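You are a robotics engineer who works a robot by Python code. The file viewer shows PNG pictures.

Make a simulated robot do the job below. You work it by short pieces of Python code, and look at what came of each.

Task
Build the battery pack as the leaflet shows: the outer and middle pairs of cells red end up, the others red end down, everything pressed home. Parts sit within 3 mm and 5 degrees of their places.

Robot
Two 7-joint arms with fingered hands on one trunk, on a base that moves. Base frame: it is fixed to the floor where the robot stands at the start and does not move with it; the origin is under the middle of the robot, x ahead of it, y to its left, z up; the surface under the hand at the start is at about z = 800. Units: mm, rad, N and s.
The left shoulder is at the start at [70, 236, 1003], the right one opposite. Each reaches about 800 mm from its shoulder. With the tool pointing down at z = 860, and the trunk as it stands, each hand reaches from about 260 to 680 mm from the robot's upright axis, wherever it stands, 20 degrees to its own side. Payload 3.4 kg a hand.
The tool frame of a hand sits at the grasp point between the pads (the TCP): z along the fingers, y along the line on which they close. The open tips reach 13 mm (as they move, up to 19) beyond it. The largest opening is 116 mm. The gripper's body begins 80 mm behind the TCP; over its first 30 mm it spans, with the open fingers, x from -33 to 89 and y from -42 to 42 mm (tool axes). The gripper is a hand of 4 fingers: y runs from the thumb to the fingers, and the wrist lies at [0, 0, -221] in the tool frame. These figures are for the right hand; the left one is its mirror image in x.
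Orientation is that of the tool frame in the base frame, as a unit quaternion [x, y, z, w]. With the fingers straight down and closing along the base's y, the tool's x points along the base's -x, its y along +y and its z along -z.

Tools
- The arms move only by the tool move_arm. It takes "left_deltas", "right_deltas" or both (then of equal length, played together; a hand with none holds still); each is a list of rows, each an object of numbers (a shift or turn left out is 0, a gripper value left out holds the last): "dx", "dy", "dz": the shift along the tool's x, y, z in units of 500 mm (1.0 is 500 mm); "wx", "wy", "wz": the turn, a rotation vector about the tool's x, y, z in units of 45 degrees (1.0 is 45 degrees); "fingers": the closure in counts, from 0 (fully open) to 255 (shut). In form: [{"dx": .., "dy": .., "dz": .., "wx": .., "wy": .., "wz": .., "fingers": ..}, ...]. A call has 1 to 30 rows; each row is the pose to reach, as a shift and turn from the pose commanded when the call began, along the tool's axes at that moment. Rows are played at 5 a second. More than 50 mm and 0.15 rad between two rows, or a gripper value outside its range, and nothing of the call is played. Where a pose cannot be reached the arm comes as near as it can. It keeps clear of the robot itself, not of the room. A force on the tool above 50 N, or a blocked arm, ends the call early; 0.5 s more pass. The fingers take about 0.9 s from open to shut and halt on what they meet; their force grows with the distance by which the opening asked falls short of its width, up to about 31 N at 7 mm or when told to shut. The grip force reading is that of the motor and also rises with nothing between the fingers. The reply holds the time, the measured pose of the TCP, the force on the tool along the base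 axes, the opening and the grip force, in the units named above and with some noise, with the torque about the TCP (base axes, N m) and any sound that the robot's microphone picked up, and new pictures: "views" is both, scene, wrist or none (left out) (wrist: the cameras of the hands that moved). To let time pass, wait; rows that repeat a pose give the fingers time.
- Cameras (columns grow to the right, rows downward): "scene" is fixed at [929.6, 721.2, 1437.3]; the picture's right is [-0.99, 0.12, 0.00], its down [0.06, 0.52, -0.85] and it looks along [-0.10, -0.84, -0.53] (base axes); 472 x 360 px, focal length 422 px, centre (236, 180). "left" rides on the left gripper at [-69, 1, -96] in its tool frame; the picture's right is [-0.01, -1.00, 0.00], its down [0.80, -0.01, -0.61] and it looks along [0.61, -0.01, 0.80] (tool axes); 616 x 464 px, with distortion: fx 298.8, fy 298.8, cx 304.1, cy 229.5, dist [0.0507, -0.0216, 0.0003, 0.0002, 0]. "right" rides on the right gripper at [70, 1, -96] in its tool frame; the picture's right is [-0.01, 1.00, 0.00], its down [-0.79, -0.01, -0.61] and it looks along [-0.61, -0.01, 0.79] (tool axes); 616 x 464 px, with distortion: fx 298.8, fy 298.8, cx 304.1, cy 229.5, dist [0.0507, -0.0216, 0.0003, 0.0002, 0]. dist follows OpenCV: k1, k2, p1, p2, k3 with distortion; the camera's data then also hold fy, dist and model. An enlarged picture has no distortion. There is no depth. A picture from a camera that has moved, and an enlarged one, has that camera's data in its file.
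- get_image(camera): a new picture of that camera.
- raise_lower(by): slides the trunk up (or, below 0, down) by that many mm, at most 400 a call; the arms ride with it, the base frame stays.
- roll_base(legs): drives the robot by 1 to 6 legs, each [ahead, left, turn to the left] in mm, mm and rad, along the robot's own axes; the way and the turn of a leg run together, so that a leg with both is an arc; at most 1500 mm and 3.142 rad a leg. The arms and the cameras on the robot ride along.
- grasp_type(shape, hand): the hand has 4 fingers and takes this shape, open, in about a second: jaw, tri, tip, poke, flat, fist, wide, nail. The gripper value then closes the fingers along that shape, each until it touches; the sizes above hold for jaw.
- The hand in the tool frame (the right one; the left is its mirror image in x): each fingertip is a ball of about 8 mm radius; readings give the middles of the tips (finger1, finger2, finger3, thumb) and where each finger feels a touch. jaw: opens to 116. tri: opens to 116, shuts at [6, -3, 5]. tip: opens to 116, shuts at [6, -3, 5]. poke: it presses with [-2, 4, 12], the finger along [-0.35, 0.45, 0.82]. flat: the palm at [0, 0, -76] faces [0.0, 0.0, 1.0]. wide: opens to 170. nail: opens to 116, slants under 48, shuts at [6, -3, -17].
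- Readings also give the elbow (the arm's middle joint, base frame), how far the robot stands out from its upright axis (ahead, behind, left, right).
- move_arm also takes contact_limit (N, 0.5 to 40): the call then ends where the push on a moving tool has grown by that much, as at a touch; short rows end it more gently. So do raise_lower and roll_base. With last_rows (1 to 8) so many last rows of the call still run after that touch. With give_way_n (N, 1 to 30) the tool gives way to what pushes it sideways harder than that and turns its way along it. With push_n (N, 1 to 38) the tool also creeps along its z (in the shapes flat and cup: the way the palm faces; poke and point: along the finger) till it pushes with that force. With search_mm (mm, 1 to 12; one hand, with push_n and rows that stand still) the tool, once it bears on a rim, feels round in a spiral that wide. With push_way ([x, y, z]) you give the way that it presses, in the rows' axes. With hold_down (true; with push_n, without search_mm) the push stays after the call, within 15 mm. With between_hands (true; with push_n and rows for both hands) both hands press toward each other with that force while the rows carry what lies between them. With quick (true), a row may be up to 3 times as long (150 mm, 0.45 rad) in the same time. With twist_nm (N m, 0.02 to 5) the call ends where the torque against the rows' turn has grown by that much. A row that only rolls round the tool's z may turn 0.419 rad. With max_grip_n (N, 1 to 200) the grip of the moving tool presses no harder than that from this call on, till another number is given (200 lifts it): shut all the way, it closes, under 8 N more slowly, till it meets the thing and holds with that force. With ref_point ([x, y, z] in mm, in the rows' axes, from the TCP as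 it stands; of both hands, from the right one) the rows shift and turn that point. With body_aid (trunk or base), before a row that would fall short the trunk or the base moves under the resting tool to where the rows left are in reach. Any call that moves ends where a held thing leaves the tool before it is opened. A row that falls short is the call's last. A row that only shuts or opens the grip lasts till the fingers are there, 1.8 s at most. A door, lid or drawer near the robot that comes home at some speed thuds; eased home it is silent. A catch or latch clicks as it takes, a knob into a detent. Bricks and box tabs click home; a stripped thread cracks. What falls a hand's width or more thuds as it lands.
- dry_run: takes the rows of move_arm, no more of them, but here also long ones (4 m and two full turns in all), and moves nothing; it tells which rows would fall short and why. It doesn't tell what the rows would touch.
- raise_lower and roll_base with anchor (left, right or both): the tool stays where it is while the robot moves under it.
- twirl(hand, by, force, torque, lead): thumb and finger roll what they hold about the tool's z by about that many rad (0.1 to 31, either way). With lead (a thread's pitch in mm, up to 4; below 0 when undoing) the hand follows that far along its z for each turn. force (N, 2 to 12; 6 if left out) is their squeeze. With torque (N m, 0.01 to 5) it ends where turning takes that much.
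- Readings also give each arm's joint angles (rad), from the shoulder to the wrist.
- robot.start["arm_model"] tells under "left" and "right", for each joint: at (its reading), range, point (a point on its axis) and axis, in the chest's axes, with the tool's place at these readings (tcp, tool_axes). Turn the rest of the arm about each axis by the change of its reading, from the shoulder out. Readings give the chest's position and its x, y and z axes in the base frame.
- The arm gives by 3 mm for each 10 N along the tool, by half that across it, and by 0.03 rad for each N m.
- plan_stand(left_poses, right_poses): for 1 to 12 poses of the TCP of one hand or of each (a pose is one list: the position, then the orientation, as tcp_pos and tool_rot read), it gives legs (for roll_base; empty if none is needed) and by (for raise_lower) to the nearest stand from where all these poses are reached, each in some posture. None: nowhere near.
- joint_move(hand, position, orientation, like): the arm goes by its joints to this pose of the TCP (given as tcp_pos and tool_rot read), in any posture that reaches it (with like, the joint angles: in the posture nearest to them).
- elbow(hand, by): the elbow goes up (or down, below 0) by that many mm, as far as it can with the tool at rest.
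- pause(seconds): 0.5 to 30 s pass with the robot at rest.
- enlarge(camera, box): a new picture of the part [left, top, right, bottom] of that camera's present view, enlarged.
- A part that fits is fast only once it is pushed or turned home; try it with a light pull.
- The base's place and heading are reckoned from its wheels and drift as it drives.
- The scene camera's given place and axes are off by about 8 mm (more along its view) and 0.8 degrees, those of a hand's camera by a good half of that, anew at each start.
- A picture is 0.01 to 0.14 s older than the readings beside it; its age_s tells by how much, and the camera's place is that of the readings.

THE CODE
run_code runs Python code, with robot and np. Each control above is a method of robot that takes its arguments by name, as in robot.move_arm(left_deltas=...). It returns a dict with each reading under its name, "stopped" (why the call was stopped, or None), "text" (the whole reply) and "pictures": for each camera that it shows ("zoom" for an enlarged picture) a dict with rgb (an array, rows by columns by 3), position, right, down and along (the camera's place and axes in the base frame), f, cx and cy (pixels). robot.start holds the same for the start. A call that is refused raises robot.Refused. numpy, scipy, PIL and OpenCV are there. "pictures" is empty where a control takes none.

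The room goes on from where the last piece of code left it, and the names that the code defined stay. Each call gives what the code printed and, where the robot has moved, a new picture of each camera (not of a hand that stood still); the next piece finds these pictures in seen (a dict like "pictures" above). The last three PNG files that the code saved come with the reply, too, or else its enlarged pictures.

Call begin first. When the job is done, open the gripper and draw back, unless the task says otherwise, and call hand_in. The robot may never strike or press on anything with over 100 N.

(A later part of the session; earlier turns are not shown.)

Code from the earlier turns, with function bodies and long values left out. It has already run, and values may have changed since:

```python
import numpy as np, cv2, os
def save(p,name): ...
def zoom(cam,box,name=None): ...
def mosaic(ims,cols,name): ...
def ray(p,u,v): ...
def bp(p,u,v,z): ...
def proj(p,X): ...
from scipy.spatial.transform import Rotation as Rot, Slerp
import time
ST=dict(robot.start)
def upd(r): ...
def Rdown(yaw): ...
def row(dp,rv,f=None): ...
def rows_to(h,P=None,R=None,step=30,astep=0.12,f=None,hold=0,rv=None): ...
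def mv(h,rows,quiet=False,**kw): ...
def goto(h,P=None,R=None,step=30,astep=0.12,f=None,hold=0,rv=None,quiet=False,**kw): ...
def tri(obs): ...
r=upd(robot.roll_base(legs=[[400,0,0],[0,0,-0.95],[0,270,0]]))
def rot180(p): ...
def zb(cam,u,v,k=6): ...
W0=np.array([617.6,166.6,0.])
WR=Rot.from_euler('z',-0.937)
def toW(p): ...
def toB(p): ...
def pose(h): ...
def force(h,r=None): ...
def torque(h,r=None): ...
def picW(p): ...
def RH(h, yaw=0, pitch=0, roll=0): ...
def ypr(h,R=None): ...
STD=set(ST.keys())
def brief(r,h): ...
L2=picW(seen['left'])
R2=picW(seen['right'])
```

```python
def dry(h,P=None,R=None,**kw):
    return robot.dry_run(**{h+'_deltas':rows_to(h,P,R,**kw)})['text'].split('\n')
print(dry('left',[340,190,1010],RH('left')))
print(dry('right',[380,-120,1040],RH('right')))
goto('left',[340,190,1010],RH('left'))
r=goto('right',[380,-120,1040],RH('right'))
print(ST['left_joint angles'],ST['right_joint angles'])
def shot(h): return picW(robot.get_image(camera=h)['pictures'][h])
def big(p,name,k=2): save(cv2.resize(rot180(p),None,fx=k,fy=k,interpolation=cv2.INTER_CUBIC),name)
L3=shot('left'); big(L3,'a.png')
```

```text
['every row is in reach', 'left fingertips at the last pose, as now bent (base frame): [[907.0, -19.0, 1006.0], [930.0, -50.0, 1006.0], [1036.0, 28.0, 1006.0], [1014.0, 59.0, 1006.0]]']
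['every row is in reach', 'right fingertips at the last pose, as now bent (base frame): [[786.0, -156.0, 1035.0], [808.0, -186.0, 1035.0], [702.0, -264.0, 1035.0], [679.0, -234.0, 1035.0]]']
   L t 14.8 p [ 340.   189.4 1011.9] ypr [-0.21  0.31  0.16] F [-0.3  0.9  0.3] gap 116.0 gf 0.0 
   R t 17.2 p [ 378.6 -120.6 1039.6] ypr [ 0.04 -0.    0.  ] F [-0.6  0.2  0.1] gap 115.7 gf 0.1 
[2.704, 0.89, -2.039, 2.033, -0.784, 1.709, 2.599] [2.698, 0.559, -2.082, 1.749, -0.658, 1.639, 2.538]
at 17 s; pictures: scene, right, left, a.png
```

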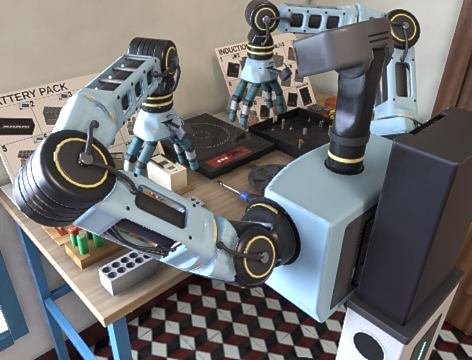

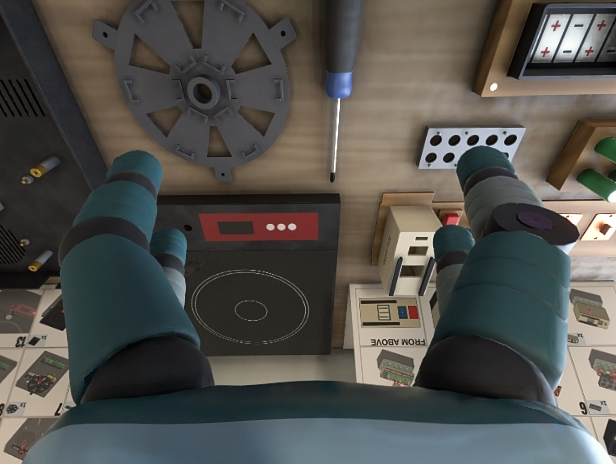

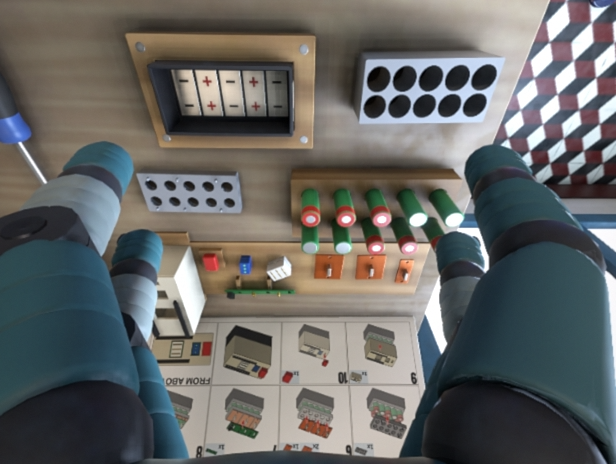

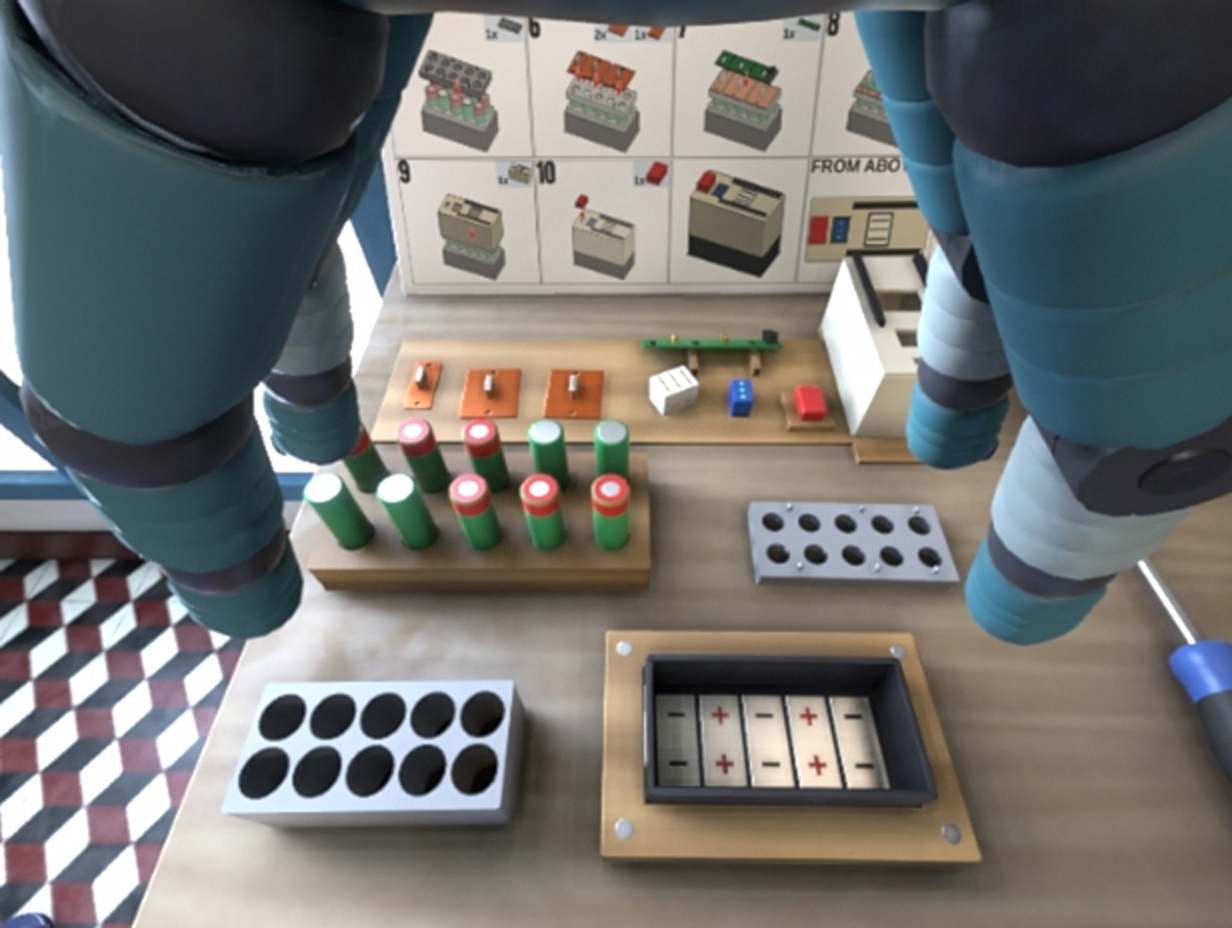

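```python
CAL={'left':np.zeros(6),'right':np.zeros(6),'scene':np.zeros(6)}
def corr(p,c=None):
    # apply camera correction (t in cam axes mm, rotvec in cam axes)
    c=CAL[p['cam']] if c is None else c
    q=dict(p); n=p.get('nom',None)
    if n is None: n=(p['position'].copy(),np.stack([p['right'],p['down'],p['along']],1))
    q['nom']=n
    U,_,Vt=np.linalg.svd(n[1]); M=U@Vt
    q['position']=n[0]+M@c[:3]; M=M@Rot.from_rotvec(c[3:]).as_matrix()
    q['right'],q['down'],q['along']=M.T
    return q
def shot(cam):
    r=robot.get_image(camera=cam); p=picW(r['pictures'][cam]); p['cam']=cam; return corr(p)
def zbox(cam,box):
    p=picW(zoom(cam,box)); p['cam']=cam; return corr(p)
def zat(p,X,k=6):
    cam=p['cam']; W,H=(616,464) if cam!='scene' else (472,360)
    u,v=proj(p,X)[0]; w,h=W/k,H/k
    l=min(max(u-w/2,0),W-w); t=min(max(v-h/2,0),H-h)
    return zbox(cam,[l,t,l+w,t+h])
def ortho(ps,c,hx,hy,res=0.2):
    # top view: X up, Y left; ps list of pictures (first covering wins)
    if isinstance(ps,dict): ps=[ps]
    xs=c[0]+hx-(np.arange(int(2*hx/res))+.5)*res; ys=c[1]+hy-(np.arange(int(2*hy/res))+.5)*res
    XX,YY=np.meshgrid(xs,ys,indexing='ij'); P=np.stack([XX.ravel(),YY.ravel(),np.full(XX.size,c[2])],1)
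    out=np.zeros(XX.shape+(3,),np.uint8); done=np.zeros(XX.shape,bool)
    for p in ps:
        uv=(proj(p,P)-PIXOFF).reshape(XX.shape+(2,)).astype(np.float32); H,W=p['rgb'].shape[:2]
        ok=(uv[...,0]>1)&(uv[...,0]<W-2)&(uv[...,1]>1)&(uv[...,1]<H-2)&~done
        im=cv2.remap(p['rgb'],uv[...,0],uv[...,1],cv2.INTER_LINEAR); out[ok]=im[ok]; done|=ok
    return out
PIXOFF=0.5
def cover(p,pts,k=6,maxn=30):
    # enlarged pictures covering the given 3D points
    cam=p['cam']; W,H=(616,464) if cam!='scene' else (472,360)
    uv=proj(p,pts); lo=np.maximum(uv.min(0),0); hi=np.minimum(uv.max(0),[W,H]); w,h=W/k,H/k
    nx=int(max(1,np.ceil((hi[0]-lo[0]-w)/(w*.85))+1)); ny=int(max(1,np.ceil((hi[1]-lo[1]-h)/(h*.85))+1))
    if nx*ny>maxn: return cover(p,pts,k*0.8,maxn)
    us=np.linspace(lo[0],hi[0]-w,nx) if nx>1 else [(lo[0]+hi[0]-w)/2]; vs=np.linspace(lo[1],hi[1]-h,ny) if ny>1 else [(lo[1]+hi[1]-h)/2]
    out=[]
    for u in us:
        for v in vs:
            l=min(max(u,0),W-w); t=min(max(v,0),H-h); out.append(zbox(cam,[l,t,l+w,t+h]))
    return out
def boxpts(c,hx,hy,hz=0): return np.array([[c[0]+a*hx,c[1]+b*hy,c[2]+d*hz] for a in(-1,1) for b in(-1,1) for d in(-1,1)])
def grid(im,c,hx,hy,res,g=10):
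    im=im.copy(); ov=im.copy()
    for x in np.arange(np.ceil((c[0]-hx)/g)*g,c[0]+hx,g):
        r=int(round((c[0]+hx-x)/res-.5)); cv2.line(ov,(0,r),(im.shape[1],r),(0,255,255),1); cv2.putText(im,'%g'%x,(2,r-2),0,0.4,(255,255,0),1);cv2.putText(ov,'%g'%x,(2,r-2),0,0.4,(255,255,0),1)
    for y in np.arange(np.ceil((c[1]-hy)/g)*g,c[1]+hy,g):
        r=int(round((c[1]+hy-y)/res-.5)); cv2.line(ov,(r,0),(r,im.shape[0]),(0,255,255),1); cv2.putText(im,'%g'%y,(r+2,12),0,0.4,(255,255,0),1);cv2.putText(ov,'%g'%y,(r+2,12),0,0.4,(255,255,0),1)
    return cv2.addWeighted(im,.7,ov,.3,0)
def top(cam,c,hx,hy,res=0.15,k=6,g=10,p=None):
    p=p or shot(cam); ps=cover(p,boxpts(c,hx,hy),k)
    return grid(ortho(ps,c,hx,hy,res),c,hx,hy,res,g),ps
t=time.time()
L3=shot('left'); R3=shot('right')
print(tri([(L3,167,138),(R3,493,87)]))
for u,v in [(141,48),(304,49),(304,139),(167,138)]: print(bp(L3,u,v,818))
im,ps=top('left',[345,115,818],60,90); save(im,'a.png')
im,ps=top('left',[340,275,845],40,70); save(im,'b.png')
save(rot180(zb('right',392,312,5)),'c.png')
print(time.time()-t,len(ps),{k:v for k,v in ps[0].items() if k!='rgb'})
```

```text
(array([378.3 ,  58.9 , 822.11]), [0.79, 0.79])
[304.55  56.81 818.  ]
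[303.23 190.01 818.  ]
[378.35 190.61 818.  ]
[379.02  57.02 818.  ]
22.354424238204956 6 {'position': array([ 269.28,  188.92, 1106.9 ]), 'right': array([-0.01,  1.  ,  0.  ]), 'down': array([0.79, 0.  , 0.61]), 'along': array([ 0.61,  0.01, -0.79]), 'f': 1812.9, 'cx': -93.2, 'cy': 1081.6, 'age_s': 0.048, 'cam': 'left', 'nom': (array([ 269.28,  188.92, 1106.9 ]), array([[-0.01,  0.79,  0.61],
       [ 1.  ,  0.  ,  0.01],
       [ 0.  ,  0.61, -0.79]]))}
at 17 s; pictures: a.png, b.png, c.png
```

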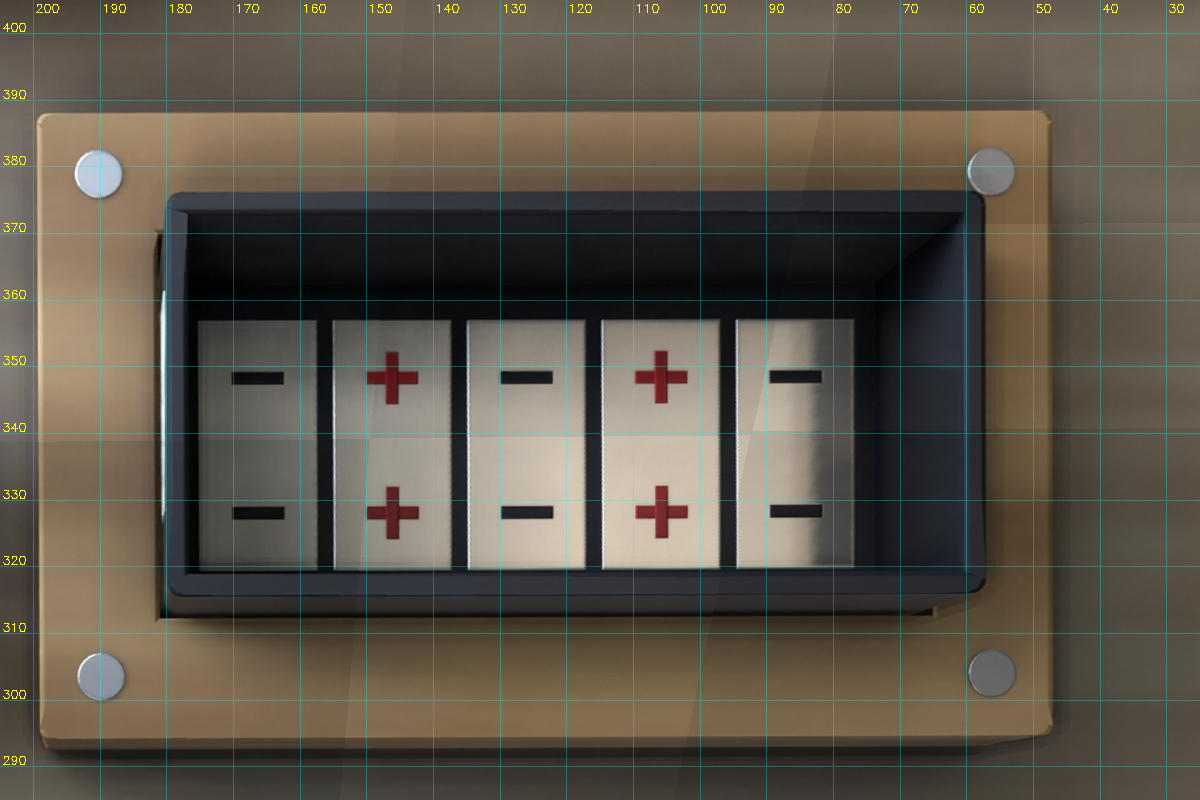

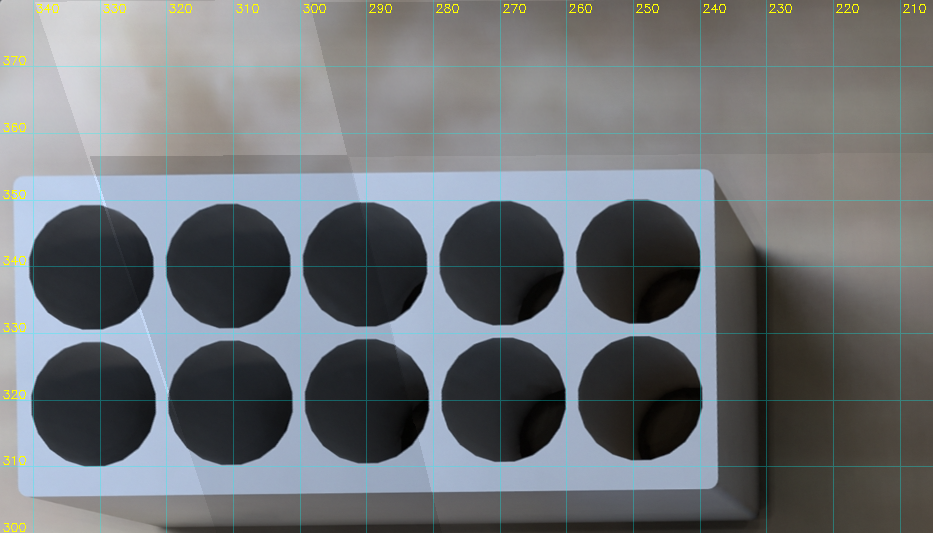

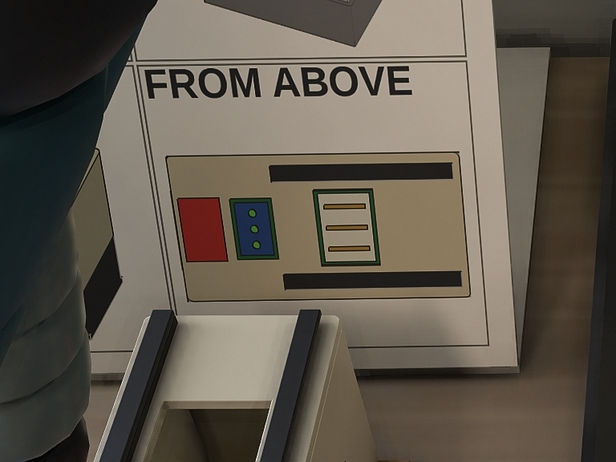

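```python
from scipy.optimize import least_squares
from scipy import ndimage as ndi
def fitcircle(ps,c,r,sign=0,tol=2.5,res=0.08,dbg=None,chan=None):
    # find circle of approx radius r near c on plane z=c[2]; sign +1: brighter outside
    if isinstance(ps,dict): ps=[ps]
    # choose the picture where the point is most central
    def marg(p):
        uv=proj(p,boxpts(c,r+tol,r+tol)); H,W=p['rgb'].shape[:2]
        return min(uv[:,0].min(),W-uv[:,0].max(),uv[:,1].min(),H-uv[:,1].max())
    ps=sorted(ps,key=marg,reverse=True); p=ps[0]
    h=r+tol+2; im=ortho(ps,c,h,h,res)
    g=(im.astype(float).mean(2) if chan is None else chan(im.astype(float))); g=ndi.gaussian_filter(g,1.5)
    n=g.shape[0]; ang=np.linspace(0,2*np.pi,72,endpoint=False)
    gy,gx=np.gradient(g)
    # coarse search
    best=None; offs=np.arange(-tol,tol+.01,0.25)
    O=np.array([(a,b) for a in offs for b in offs]); 
    for rr in (r-0.4,r-0.2,r,r+0.2,r+0.4):
        I=(h+O[:,0:1]+rr*np.sin(ang))/res-.5; J=(h+O[:,1:2]+rr*np.cos(ang))/res-.5
        d=ndi.map_coordinates(gy,[I,J],order=1)*np.sin(ang)+ndi.map_coordinates(gx,[I,J],order=1)*np.cos(ang)
        d=np.abs(d) if sign==0 else np.maximum(d*sign,0)
        s=np.sqrt(d).mean(1); k=s.argmax()
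        if best is None or s[k]>best[0]: best=(s[k],O[k],rr)
    _,o,rr=best; o=o.copy()
    for w in (0.8,0.45):
        rs=np.arange(rr-w,rr+w,0.02)
        I=(h+o[0]+rs[None]*np.sin(ang)[:,None])/res-.5; J=(h+o[1]+rs[None]*np.cos(ang)[:,None])/res-.5
        d=ndi.map_coordinates(gy,[I,J],order=1)*np.sin(ang)[:,None]+ndi.map_coordinates(gx,[I,J],order=1)*np.cos(ang)[:,None]
        d=np.abs(d) if sign==0 else d*sign
        re=rs[d.argmax(1)]; pts=o+np.stack([re*np.sin(ang),re*np.cos(ang)],1)
        s=least_squares(lambda x:np.linalg.norm(pts-x[:2],axis=1)-x[2],[o[0],o[1],rr],loss='cauchy',f_scale=0.08)
        o,rr=s.x[:2],s.x[2]
    q=float(np.mean(np.abs(s.fun)<0.15))
    X=np.array([c[0]-o[0],c[1]-o[1],c[2]]); u,v=proj(p,X)[0]
    if dbg is not None:
        im=im.copy(); cv2.circle(im,(int(((h+o[1])/res-.5)*16),int(((h+o[0])/res-.5)*16)),int(rr/res*16),(255,255,0),1,cv2.LINE_AA,4); dbg.append(cv2.resize(im,(200,200),interpolation=cv2.INTER_AREA))
    return dict(X=X,r=rr,q=q,p=p,u=u,v=v)
FEAT={'s1':([378.3,190.2,821],3.5,0),'s2':([303.5,190,821],3.5,0),'s3':([303.8,57.5,821],3.5,0),'s4':([378.5,57.8,821],3.5,0)}
for i,y in enumerate([331.2,310.7,290.2,269.8,249.3]):
    for j,x in enumerate([340,319.4]): FEAT['h%d%d'%(i,j)]=([x+0.2*i,y-0.15*j,845],9.3,1)
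OBS=[]; VIEWS=[]
def visible(p,X,m=25):
    if (np.array(X)-p['position'])@p['along']<30: return False
    u,v=proj(p,X)[0]
    return m<u<616-m and m<v<385 
def collect(h,tol=4):
    p=shot(h); vid=len(VIEWS); groups=[]; 
    pics=[]
    for n,(X,r,s) in FEAT.items():
        if not visible(p,X): continue
        def ok(q):
            uv=proj(q,boxpts(X,r+tol,r+tol)); return uv.min()>0 and uv[:,0].max()<616 and uv[:,1].max()<462
        if not any(ok(q) for q in pics): pics.append(zat(p,X,4))
    VIEWS.append(dict(h=h,p=p,pics=pics,pose=pose(h)))
def detect(vid,tol=4,dbg=None):
    V=VIEWS[vid]; pics=[corr(q) for q in V['pics']]; p=corr(V['p']); out=[]
    for n,(X,r,s) in FEAT.items():
        if not visible(p,X): continue
        f=fitcircle(pics,np.array(X,float),r,s,tol,dbg=dbg)
        if f['q']>0.55 and abs(f['r']-r)<0.5: out.append((vid,n,f['p'],f['u'],f['v'],f['r'],f['q']))
    return out
collect('left'); d=[]; o=detect(0,dbg=d); mosaic(d,7,'a.png'); print([(x[1],round(x[5],2),round(x[6],2)) for x in o])
CP=[([350,150,960],(-90,0,0)),([330,260,970],(-90,0,0)),([330,200,980],(-180,0,0)),([300,200,1000],(-130,-10,0)),([330,150,970],(-45,-15,0)),([300,270,980],(0,-15,0))]
for P,a in CP: print(dry('left',P,RH('left',*a))[0])
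```

```text
[('s1', np.float64(3.48), 1.0), ('s2', np.float64(3.46), 1.0), ('s3', np.float64(3.38), 0.99), ('s4', np.float64(3.47), 1.0), ('h00', np.float64(9.32), 1.0), ('h01', np.float64(9.32), 1.0), ('h10', np.float64(9.31), 1.0), ('h11', np.float64(9.31), 1.0), ('h20', np.float64(9.31), 1.0), ('h21', np.float64(9.3), 1.0), ('h30', np.float64(9.31), 1.0), ('h31', np.float64(9.3), 1.0), ('h40', np.float64(9.29), 1.0), ('h41', np.float64(9.29), 1.0)]
every row is in reach
every row is in reach
every row is in reach
every row is in reach
every row is in reach
every row is in reach
at 17 s; pictures: scene, a.png
```

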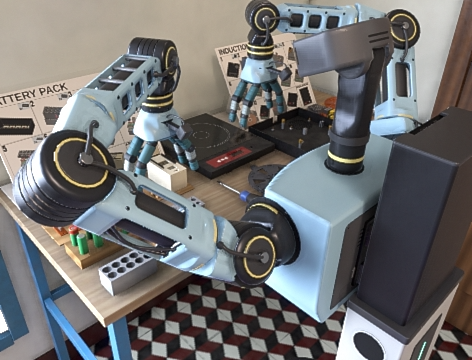

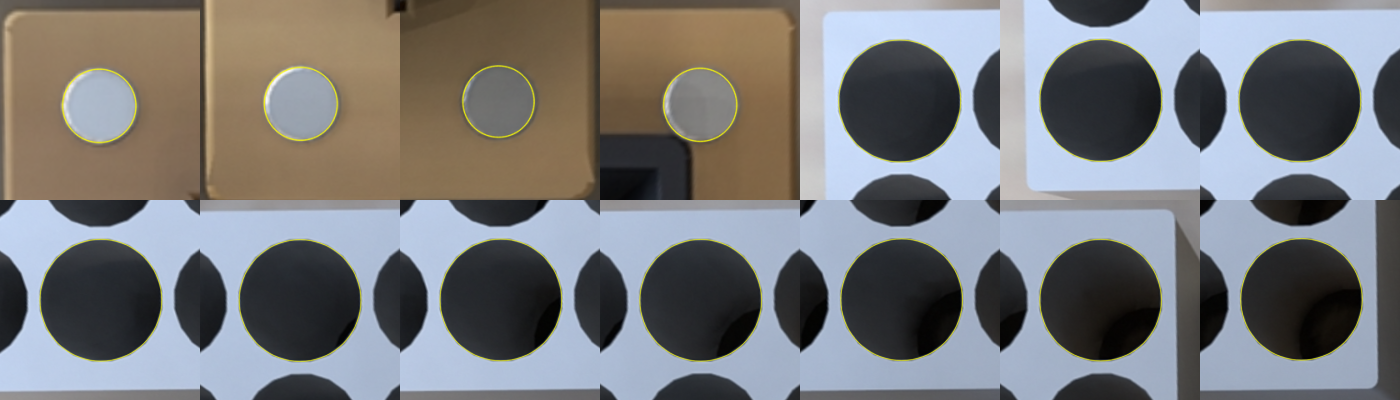

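```python
CP=[([350,190,1000],(-90,0,0)),([330,260,960],(-90,0,0)),([340,200,980],(-180,0,0)),([300,200,1000],(-130,-10,0)),([330,150,970],(-45,-15,0)),([300,270,980],(0,-15,0)),([330,200,970],(0,0,12))]
for P,a in CP:
    goto('left',P,RH('left',*a)); upd(robot.pause(seconds=0.5)); collect('left',tol=6)
mosaic([rot180(cv2.resize(V['p']['rgb'],None,fx=.6,fy=.6,interpolation=cv2.INTER_AREA)) for V in VIEWS],4,'a.png')
```

```text
L t 20.5 p [350.3 189.7 999.5] ypr [-89.7    0.04  -0.25] F [-0.4 -0.6  0.2] gap 116.0 gf 0.0 
   L t 22.1 p [331.9 261.8 959.5] ypr [-90.2    0.18  -0.18] F [-0.1  0.1  0.3] gap 116.0 gf 0.1 
   L t 25.8 p [338. 198. 979.] ypr [179.69   0.1   -0.2 ] F [ 0.  -0.5  0.5] gap 116.0 gf 0.0 
   L t 28.3 p [ 301.7  200.1 1000.4] ypr [-129.88  -10.1     0.03] F [0.1 0.1 0.1] gap 116.0 gf 0.2 
   L t 31.8 p [329.2 149.6 970.3] ypr [-44.81 -14.92   0.11] F [ 0.4 -0.7  0.1] gap 116.0 gf 0.1 
   L t 34.3 p [299.8 271.  979.7] ypr [ -0.09 -15.11  -0.19] F [-0.5  0.1  0.5] gap 116.0 gf 0.0 
   L t 35.9 p [329.9 199.8 969. ] ypr [ 0.41 -0.12 12.27] F [ 0.4 -0.1 -0.4] gap 116.0 gf 0.0
at 36 s; pictures: scene, left, a.png
```

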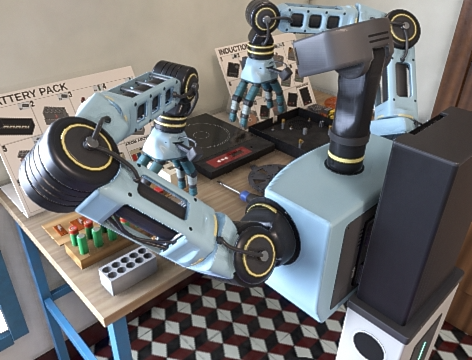

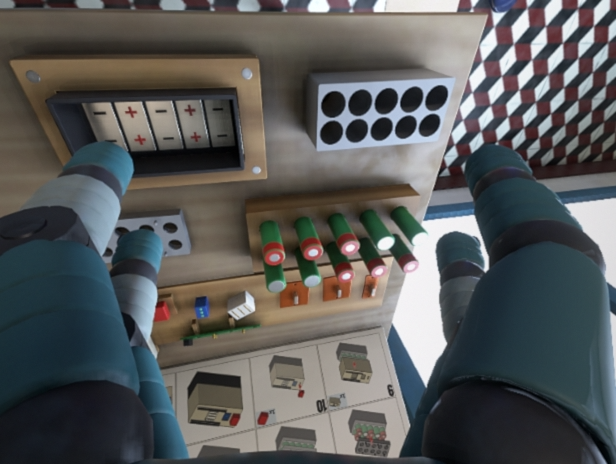

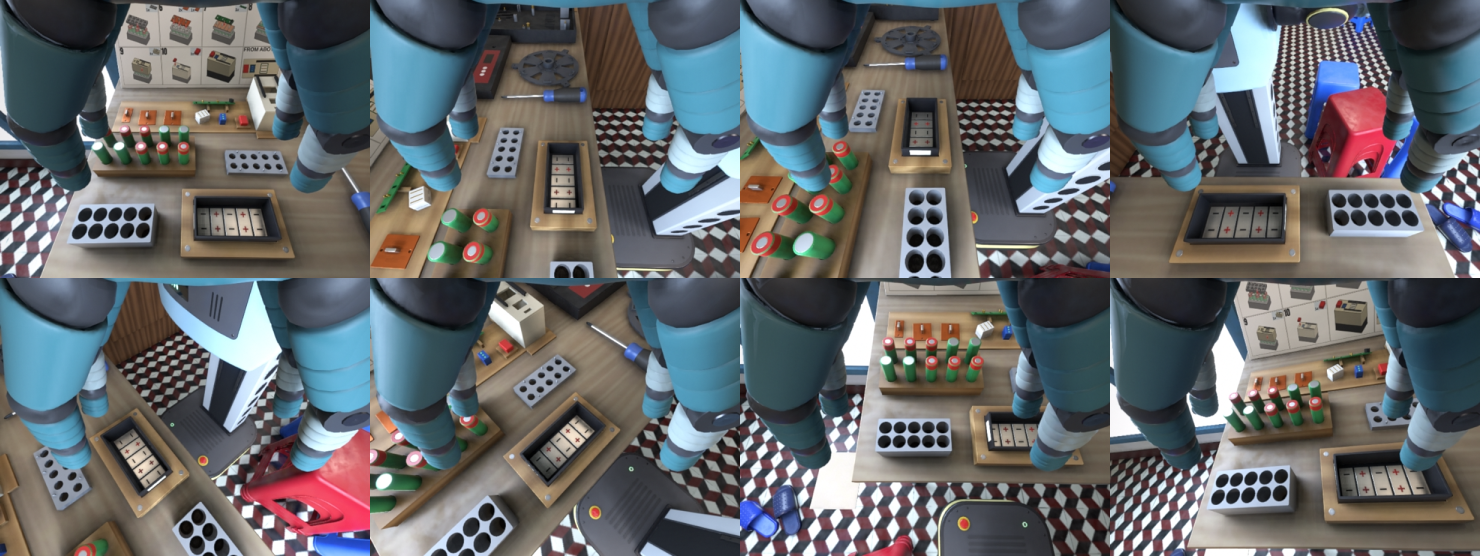

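```python
goto('left',[400,470,1040],RH('left',-60))
CP=[([340,120,990],(0,0,0)),([320,150,970],(30,-12,0)),([345,100,960],(90,0,0)),([340,170,990],(90,0,0)),([360,110,980],(140,0,0)),([350,130,980],(180,0,0))]
for P,a in CP:
    d=dry('right',P,RH('right',*a)); print(d[0])
    if 'every row' not in d[0]: print(d); continue
    goto('right',P,RH('right',*a)); upd(robot.pause(seconds=0.5)); collect('right',tol=6)
mosaic([rot180(cv2.resize(V['p']['rgb'],None,fx=.6,fy=.6,interpolation=cv2.INTER_AREA)) for V in VIEWS[8:]],3,'a.png')
```

```text
L t 39.6 p [ 401.8  469.3 1041.8] ypr [-60.24  -0.19   0.12] F [ 0.5  0.6 -0.4] gap 116.0 gf 0.1 
every row is in reach
   R t 42.0 p [339.4 120.5 989.1] ypr [ 0.04 -0.05 -0.15] F [ 0.2 -0.4  0. ] gap 115.7 gf 0.0 
every row is in reach
   R t 44.6 p [320.1 150.2 970.1] ypr [ 29.88 -11.82  -0.15] F [-0.1  0.5  0.3] gap 115.7 gf 0.1 
every row is in reach
   R t 48.0 p [344.8  97.5 959.8] ypr [90.16 -0.07  0.14] F [-0.1 -0.8  0.6] gap 115.7 gf 0.1 
every row is in reach
   R t 49.7 p [340.7 169.6 990. ] ypr [90.05 -0.07  0.14] F [0.  0.  0.2] gap 115.7 gf 0.0 
every row is in reach
   R t 52.2 p [359.7 110.2 979.2] ypr [139.88   0.26  -0.4 ] F [-0.6  0.4  0.2] gap 115.7 gf 0.1 
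every row is in reach
   R t 54.3 p [349.5 130.6 980.4] ypr [-179.91    0.1     0.56] F [ 0.1 -0.8  0.5] gap 115.7 gf 0.0
at 55 s; pictures: scene, right, left, a.png
```

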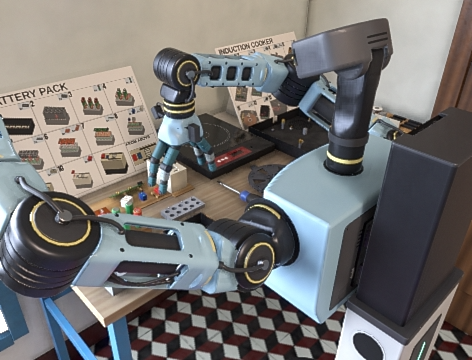

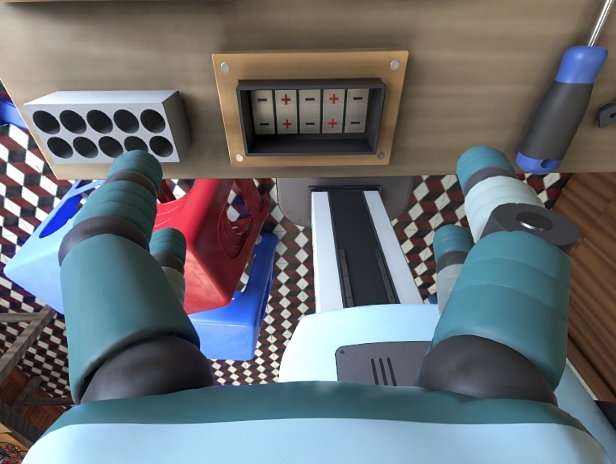

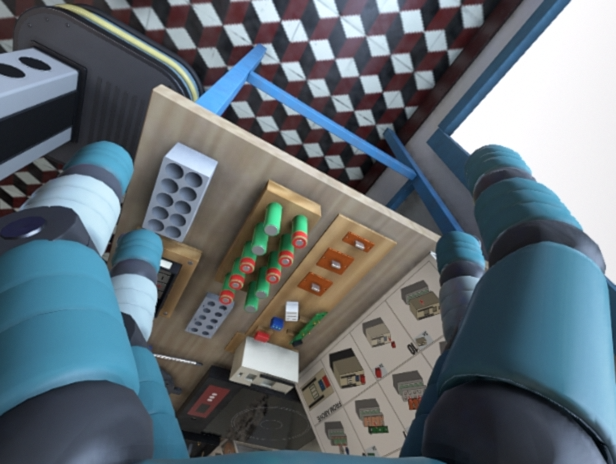

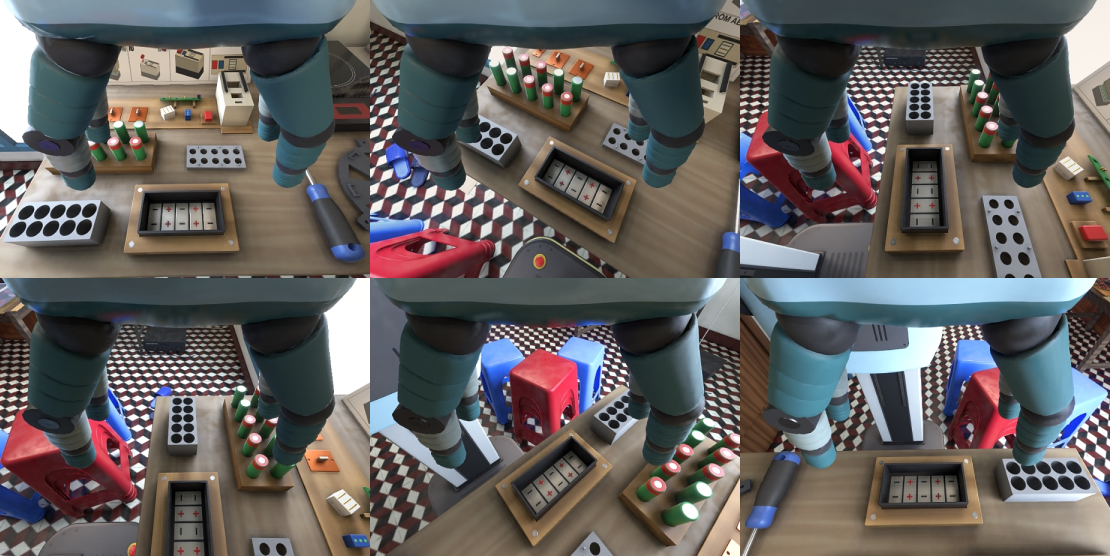

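```python
def solve(OBS):
    names=sorted(set(o[1] for o in OBS)); x0=np.concatenate([CAL['left'],CAL['right']]+[FEAT[n][0] for n in names])
    def res(x):
        out=[]
        for vid,n,p,u,v,_,_ in OBS:
            c=x[:6] if p['cam']=='left' else x[6:12]; X=x[12+3*names.index(n):][:3]
            q=corr(p,c); d=(X-q['position'])@q['along']
            out+=list((proj(q,X)[0]-[u,v])/q['f']*d)
        return np.array(out+list(x[:3]/40)+list(x[6:9]/40))
    s=least_squares(res,x0,loss='soft_l1',f_scale=0.4,x_scale=np.array([1,1,1,.005,.005,.005]*2+[1]*(len(x0)-12)))
    CAL['left']=s.x[:6].copy(); CAL['right']=s.x[6:12].copy()
    for i,n in enumerate(names): FEAT[n]=(s.x[12+3*i:][:3].copy(),)+FEAT[n][1:]
    return s.fun[:-6].reshape(-1,2)
for it,tol in enumerate((6,2)):
    OBS=[]
    for vid in range(len(VIEWS)): OBS+=detect(vid,tol)
    e=solve(OBS)
    print('n',len(OBS),'rms',np.sqrt((e**2).mean()),'med',np.median(np.abs(e)))
    for h in('left','right'): print(h,CAL[h][:3],np.degrees(CAL[h][3:]))
for vid in range(len(VIEWS)):
    m=np.array([o[0]==vid for o in OBS]); print(vid,VIEWS[vid]['h'],m.sum(),e[m].mean(0),e[m].std(0))
for n,f in FEAT.items(): print(n,f[0],np.mean([o[5] for o in OBS if o[1]==n]).round(2))
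```

```text
n 123 rms 0.5932118762671896 med 0.27547382677858817
left [0.84 0.44 6.73] [ 0.21  0.1  -0.26]
right [-0.98  1.33 -2.22] [ 0.02 -0.02 -0.47]
n 160 rms 0.589690817989939 med 0.22837657026886
left [0.05 0.37 8.04] [ 0.32  0.31 -0.32]
right [-1.2   0.67 -2.29] [-0.02 -0.04 -0.42]
0 left 14 [0.11 0.12] [0.22 0.08]
1 left 4 [ 1.18 -0.71] [0.19 0.21]
2 left 12 [-0.32 -0.95] [0.26 0.22]
3 left 14 [-0.09  0.15] [0.36 0.18]
4 left 7 [ 0.89 -0.11] [0.35 0.3 ]
5 left 7 [ 1.19 -0.63] [0.28 0.31]
6 left 13 [-0.26  0.42] [0.24 0.19]
7 left 13 [-0.29  0.14] [0.25 0.19]
8 right 14 [-0.15  0.19] [0.39 0.16]
9 right 10 [-0.43 -0.63] [0.39 0.27]
10 right 14 [ 0.18 -0.14] [0.21 0.13]
11 right 12 [ 1.41 -0.01] [0.15 0.2 ]
12 right 12 [-0.97  0.24] [0.07 0.52]
13 right 14 [0.13 0.3 ] [0.16 0.49]
s1 [378.49 191.71 821.76] 3.36
s2 [306.08 190.91 821.82] 3.36
s3 [307.29  62.57 822.81] 3.38
s4 [379.43  63.2  823.41] 3.33
h00 [342.65 332.23 838.13] 9.31
h01 [322.18 331.78 838.22] 9.26
h10 [342.99 311.53 838.51] 9.27
h11 [322.55 311.1  838.55] 9.28
h20 [343.3  291.07 838.7 ] 9.25
h21 [322.95 290.69 838.66] 9.25
h30 [343.66 270.6  838.8 ] 9.24
h31 [323.28 270.4  838.64] 9.25
h40 [344.   250.33 838.75] 9.24
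h41 [323.64 249.94 838.73] 9.25
at 55 s; pictures: none, as the robot has not moved
```

```python
ps=[shot('right') for i in range(5)]
print(np.array([np.r_[p['nom'][0],p['nom'][1][:,2]*1000] for p in ps]))
rs=[robot.pause(seconds=0.5) for i in range(4)]
for r in rs: print(r['right_tcp_pos'],r['right_tool_rot'],r['robot x, y, heading'],r['chest position'])
upd(rs[-1])
import copy
C0=copy.deepcopy(CAL); F0=copy.deepcopy(FEAT)
for h in('left','right'):
    O=[o for o in OBS if o[2]['cam']==h]; e=solve(O)
    print(h,'n',len(O),'rms',np.sqrt((e**2).mean()),CAL[h][:3],np.degrees(CAL[h][3:]))
    for vid in sorted(set(o[0] for o in O)):
        m=np.array([o[0]==vid for o in O]); print(vid,m.sum(),e[m].mean(0),e[m].std(0))
    for n in('s1','s2','s3','s4','h00','h01','h40','h41'): print(n,FEAT[n][0])
    CAL=copy.deepcopy(C0); FEAT=copy.deepcopy(F0)
```

```text
[[ 420.22  131.72 1076.3  -607.52   -2.76 -794.3 ]
 [ 420.22  131.72 1076.3  -607.52   -2.76 -794.3 ]
 [ 420.22  131.72 1076.3  -607.52   -2.76 -794.3 ]
 [ 420.22  131.72 1076.3  -607.52   -2.76 -794.3 ]
 [ 420.22  131.72 1076.3  -607.52   -2.76 -794.3 ]]
[929.6, -37.6, 980.3] [0.893, -0.451, -0.003, 0.004] [617.7, 166.6, -0.937] [622.6, 163.6, 1001.6]
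[929.6, -37.6, 980.3] [0.893, -0.451, -0.003, 0.004] [617.7, 166.6, -0.937] [622.6, 163.6, 1001.6]
[929.7, -37.6, 980.3] [0.893, -0.451, -0.003, 0.004] [617.7, 166.6, -0.937] [622.6, 163.6, 1001.6]
[929.6, -37.6, 980.3] [0.893, -0.451, -0.003, 0.004] [617.7, 166.6, -0.937] [622.6, 163.6, 1001.6]
left n 84 rms 0.49654807918822286 [1.12 1.39 6.37] [ 0.34  0.04 -0.22]
0 14 [-0.14  0.07] [0.11 0.1 ]
1 4 [ 1.06 -0.21] [0.08 0.14]
2 12 [-0.41 -0.9 ] [0.19 0.18]
3 14 [0.14 0.27] [0.22 0.13]
4 7 [0.93 0.02] [0.18 0.15]
5 7 [ 0.61 -0.88] [0.39 0.38]
6 13 [-0.09  0.11] [0.27 0.08]
7 13 [-0.28  0.18] [0.35 0.14]
s1 [378.57 191.13 822.42]
s2 [305.69 190.7  822.92]
s3 [306.55  61.53 823.83]
s4 [379.22  61.7  823.68]
h00 [343.11 332.54 839.34]
h01 [322.58 332.21 839.39]
h40 [344.2  250.19 839.63]
h41 [323.69 249.88 839.72]
right n 76 rms 0.35144114121581727 [ 0.61  1.17 -3.11] [-0.12 -0.81  0.56]
8 14 [-0.16  0.2 ] [0.21 0.11]
9 10 [0.15 0.06] [0.09 0.19]
10 14 [ 0.38 -0.13] [0.16 0.17]
11 12 [ 0.11 -0.18] [0.07 0.09]
12 12 [-0.89  0.07] [0.39 0.26]
13 14 [-0.02  0.  ] [0.15 0.07]
s1 [379.97 191.11 823.36]
s2 [308.02 191.84 823.36]
s3 [306.68  63.69 822.94]
s4 [378.61  62.9  823.41]
h00 [347.14 330.66 841.03]
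h01 [326.87 330.43 841.29]
h40 [346.72 249.94 840.72]
h41 [326.52 249.94 840.79]
at 57 s; pictures: scene
```

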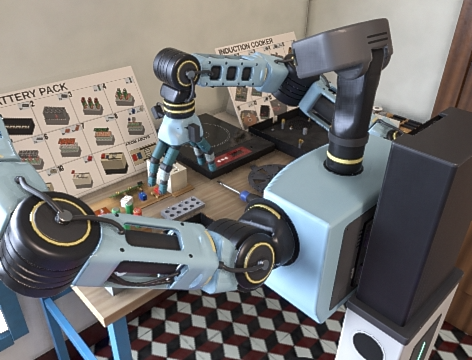

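```python
goto('right',[380,-60,1000],RH('right',90))
def tipsW(h):
    p,R=pose(h); return p+R.apply(np.array(ST[h+'_fingertips']))
def drawball(im,p,X,r,col=(255,255,0)):
    d=X-p['position']; D=np.linalg.norm(d); d=d/D; a=np.cross(d,[0,0,1.]); a/=np.linalg.norm(a); b=np.cross(d,a)
    t=np.linspace(0,2*np.pi,60); s=r/D; c=np.sqrt(1-s*s)
    P=p['position']+D*(c*d+s*(np.outer(np.cos(t),a)+np.outer(np.sin(t),b)))
    cv2.polylines(im,[((proj(p,P)-.5)*16).astype(np.int32)],True,col,1,cv2.LINE_AA,4)
ims=[]
for h in('left','right'):
    p=shot(h)
    for X in tipsW(h):
        z=zat(p,X,5); im=z['rgb'].copy(); drawball(im,z,X,8); ims.append(cv2.resize(rot180(im),None,fx=.6,fy=.6,interpolation=cv2.INTER_AREA))
mosaic(ims,4,'a.png')
```

```text
R t 60.2 p [ 379.   -59.9 1000.1] ypr [90.05  0.44 -0.14] F [0.  1.1 0.3] gap 115.7 gf 0.0
at 60 s; pictures: scene, right, a.png
```

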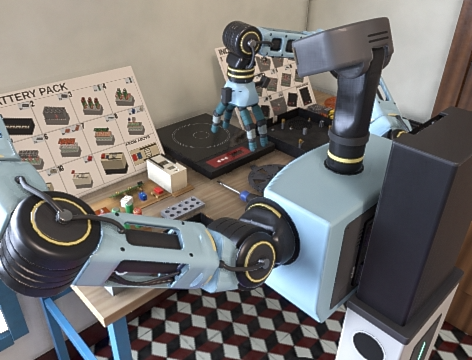

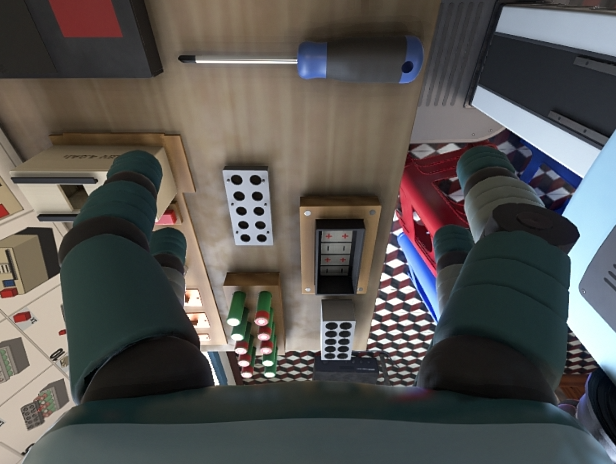

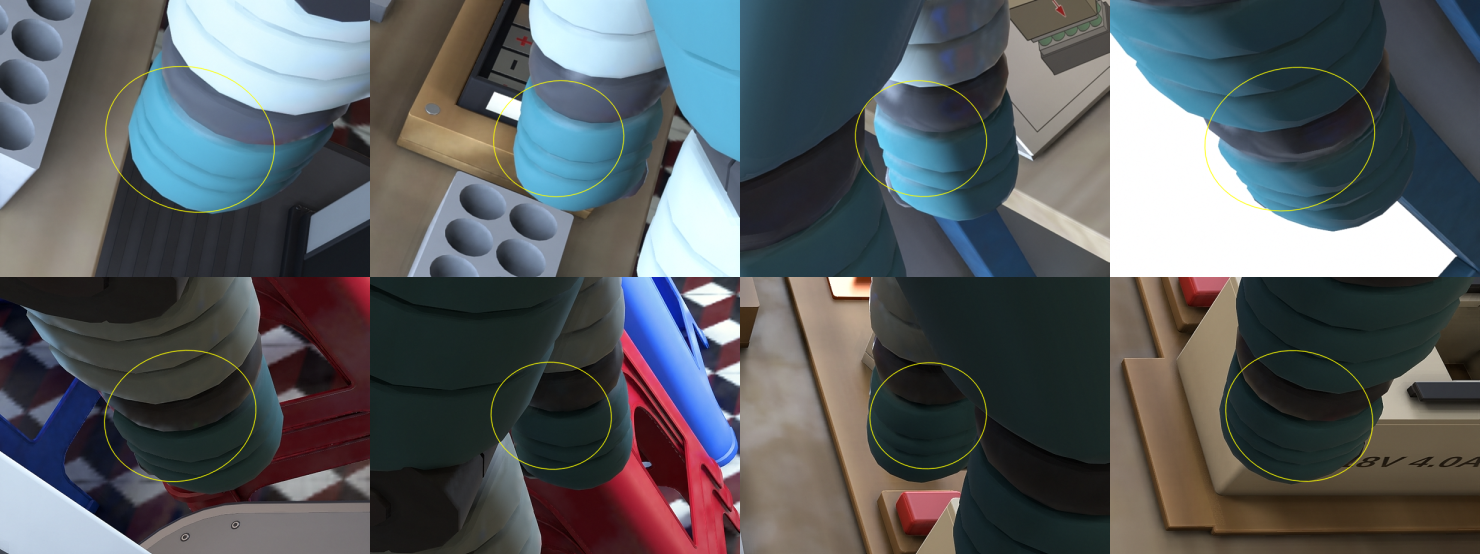

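```python
goto('left',[400,230,1000],RH('left',-90))
goto('right',[390,-70,1010],RH('right',90,25))
def fing(h,f,n=2,quiet=True,**kw): return mv(h,[row([0,0,0],[0,0,0],f)]*n,quiet=quiet,**kw)
def shape(h,s): return upd(robot.grasp_type(shape=s,hand=h))
ims=[];ims2=[]
TIPS={}
for s in('tip','nail','tri'):
    shape('left',s)
    for f in (0,100,150,180,200,220,240,255):
        r=fing('left',f); print(s,f,r['left_finger_gap'],r['left_fingertips']); TIPS[s,f]=(r['left_finger_gap'],r['left_fingertips'])
        if f==200:
            p=shot('right'); ims.append(rot180(zat(p,pose('left')[0]+[0,0,30],3))); ims2.append(rot180(shot('left')))
    fing('left',0)
mosaic(ims+ims2,3,'a.png')
```

```text
L t 62.5 p [ 398.7  230.7 1001.2] ypr [-89.84  -0.11   0.04] F [ 0.8 -0.6  0.6] gap 116.0 gf 0.1 
   R t 64.5 p [ 391.9  -68.2 1008.1] ypr [89.91 24.98  0.22] F [-0.2 -1.1  0.4] gap 115.7 gf 0.1 
tip 0 116.0 [[-19.2, 65.6, 5.3], [19.2, 65.5, 5.1], [18.9, -66.6, 4.3], [-18.8, -66.1, 4.6]]
tip 100 70.1 [[-19.1, 42.5, 5.5], [18.2, 43.7, 5.7], [19.0, -43.4, 4.7], [-18.5, -42.8, 5.1]]
tip 150 47.2 [[-19.1, 31.1, 4.4], [19.7, 30.7, 4.2], [18.9, -30.7, 4.2], [-18.6, -32.5, 4.7]]
tip 180 33.7 [[-19.4, 24.9, 4.1], [18.8, 24.8, 3.8], [18.7, -24.7, 4.6], [-19.3, -24.8, 4.8]]
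tip 200 24.0 [[-18.7, 19.0, 4.1], [18.8, 19.6, 5.3], [19.2, -19.3, 3.9], [-19.3, -19.7, 5.3]]
tip 220 14.4 [[-18.4, 13.9, 4.6], [19.5, 14.1, 4.6], [18.6, -14.5, 3.0], [-19.4, -15.4, 5.1]]
tip 240 6.9 [[-18.7, 10.8, 3.2], [18.6, 10.1, 4.6], [19.0, -10.7, 4.4], [-19.2, -11.8, 4.3]]
tip 255 0.0 [[-19.0, 5.1, 3.7], [19.9, 4.2, 5.4], [19.5, -4.5, 3.5], [-19.2, -4.1, 3.7]]
nail 0 115.1 [[-18.8, 65.9, 4.8], [19.0, 65.0, 4.3], [19.5, -65.4, 4.8], [-18.7, -66.1, 3.9]]
nail 100 70.5 [[-20.0, 37.0, 3.9], [19.0, 36.9, 4.6], [19.4, -37.0, 4.3], [-19.4, -37.8, 2.7]]
nail 150 46.4 [[-18.5, 27.2, -14.1], [19.3, 27.1, -14.3], [18.6, -26.3, -13.7], [-19.5, -28.7, -14.8]]
nail 180 33.6 [[-19.4, 24.9, -17.0], [18.5, 25.1, -17.0], [19.3, -25.1, -16.8], [-18.9, -24.7, -16.7]]
nail 200 24.2 [[-19.2, 18.3, -18.2], [19.3, 18.0, -17.9], [19.5, -19.5, -17.9], [-18.7, -19.5, -17.1]]
nail 220 14.6 [[-19.2, 15.0, -17.7], [19.0, 14.3, -18.8], [19.4, -15.5, -17.3], [-19.3, -15.7, -17.2]]
nail 240 6.7 [[-19.5, 10.0, -19.1], [19.3, 9.6, -18.5], [18.8, -9.9, -18.3], [-19.1, -10.9, -18.0]]
nail 255 0.1 [[-18.7, 4.9, -19.3], [19.3, 5.4, -18.6], [18.7, -4.6, -19.2], [-19.8, -4.6, -19.5]]
tri 0 115.3 [[-19.5, 65.3, 4.6], [18.7, 65.8, 5.1], [19.1, -66.0, 4.5], [-19.4, -66.3, 4.0]]
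tri 100 69.9 [[-19.0, 42.8, 5.8], [19.3, 43.2, 5.3], [19.1, -42.3, 4.8], [-19.3, -42.8, 5.4]]
tri 150 47.3 [[-18.9, 30.9, 6.0], [18.9, 30.6, 5.2], [19.0, -31.6, 5.3], [-18.4, -32.5, 4.6]]
tri 180 33.4 [[-19.1, 23.9, 5.0], [19.6, 23.8, 5.4], [18.7, -25.0, 4.4], [-19.4, -24.6, 4.7]]
tri 200 24.6 [[-19.4, 20.0, 4.2], [19.8, 19.8, 5.1], [19.3, -19.3, 4.0], [-18.9, -20.4, 3.7]]
tri 220 15.8 [[-18.5, 13.2, 4.3], [18.3, 14.1, 3.5], [18.4, -14.2, 3.8], [-19.0, -14.4, 3.9]]
tri 240 9.4 [[-19.3, 8.9, 3.7], [18.5, 9.0, 2.8], [18.8, -9.5, 2.9], [-19.3, -10.8, 3.8]]
tri 255 0.1 [[-18.7, 4.9, 3.8], [19.2, 2.9, 3.0], [19.2, -5.4, 4.5], [-19.1, -3.5, 3.1]]
at 99 s; pictures: scene, right, left, a.png
```

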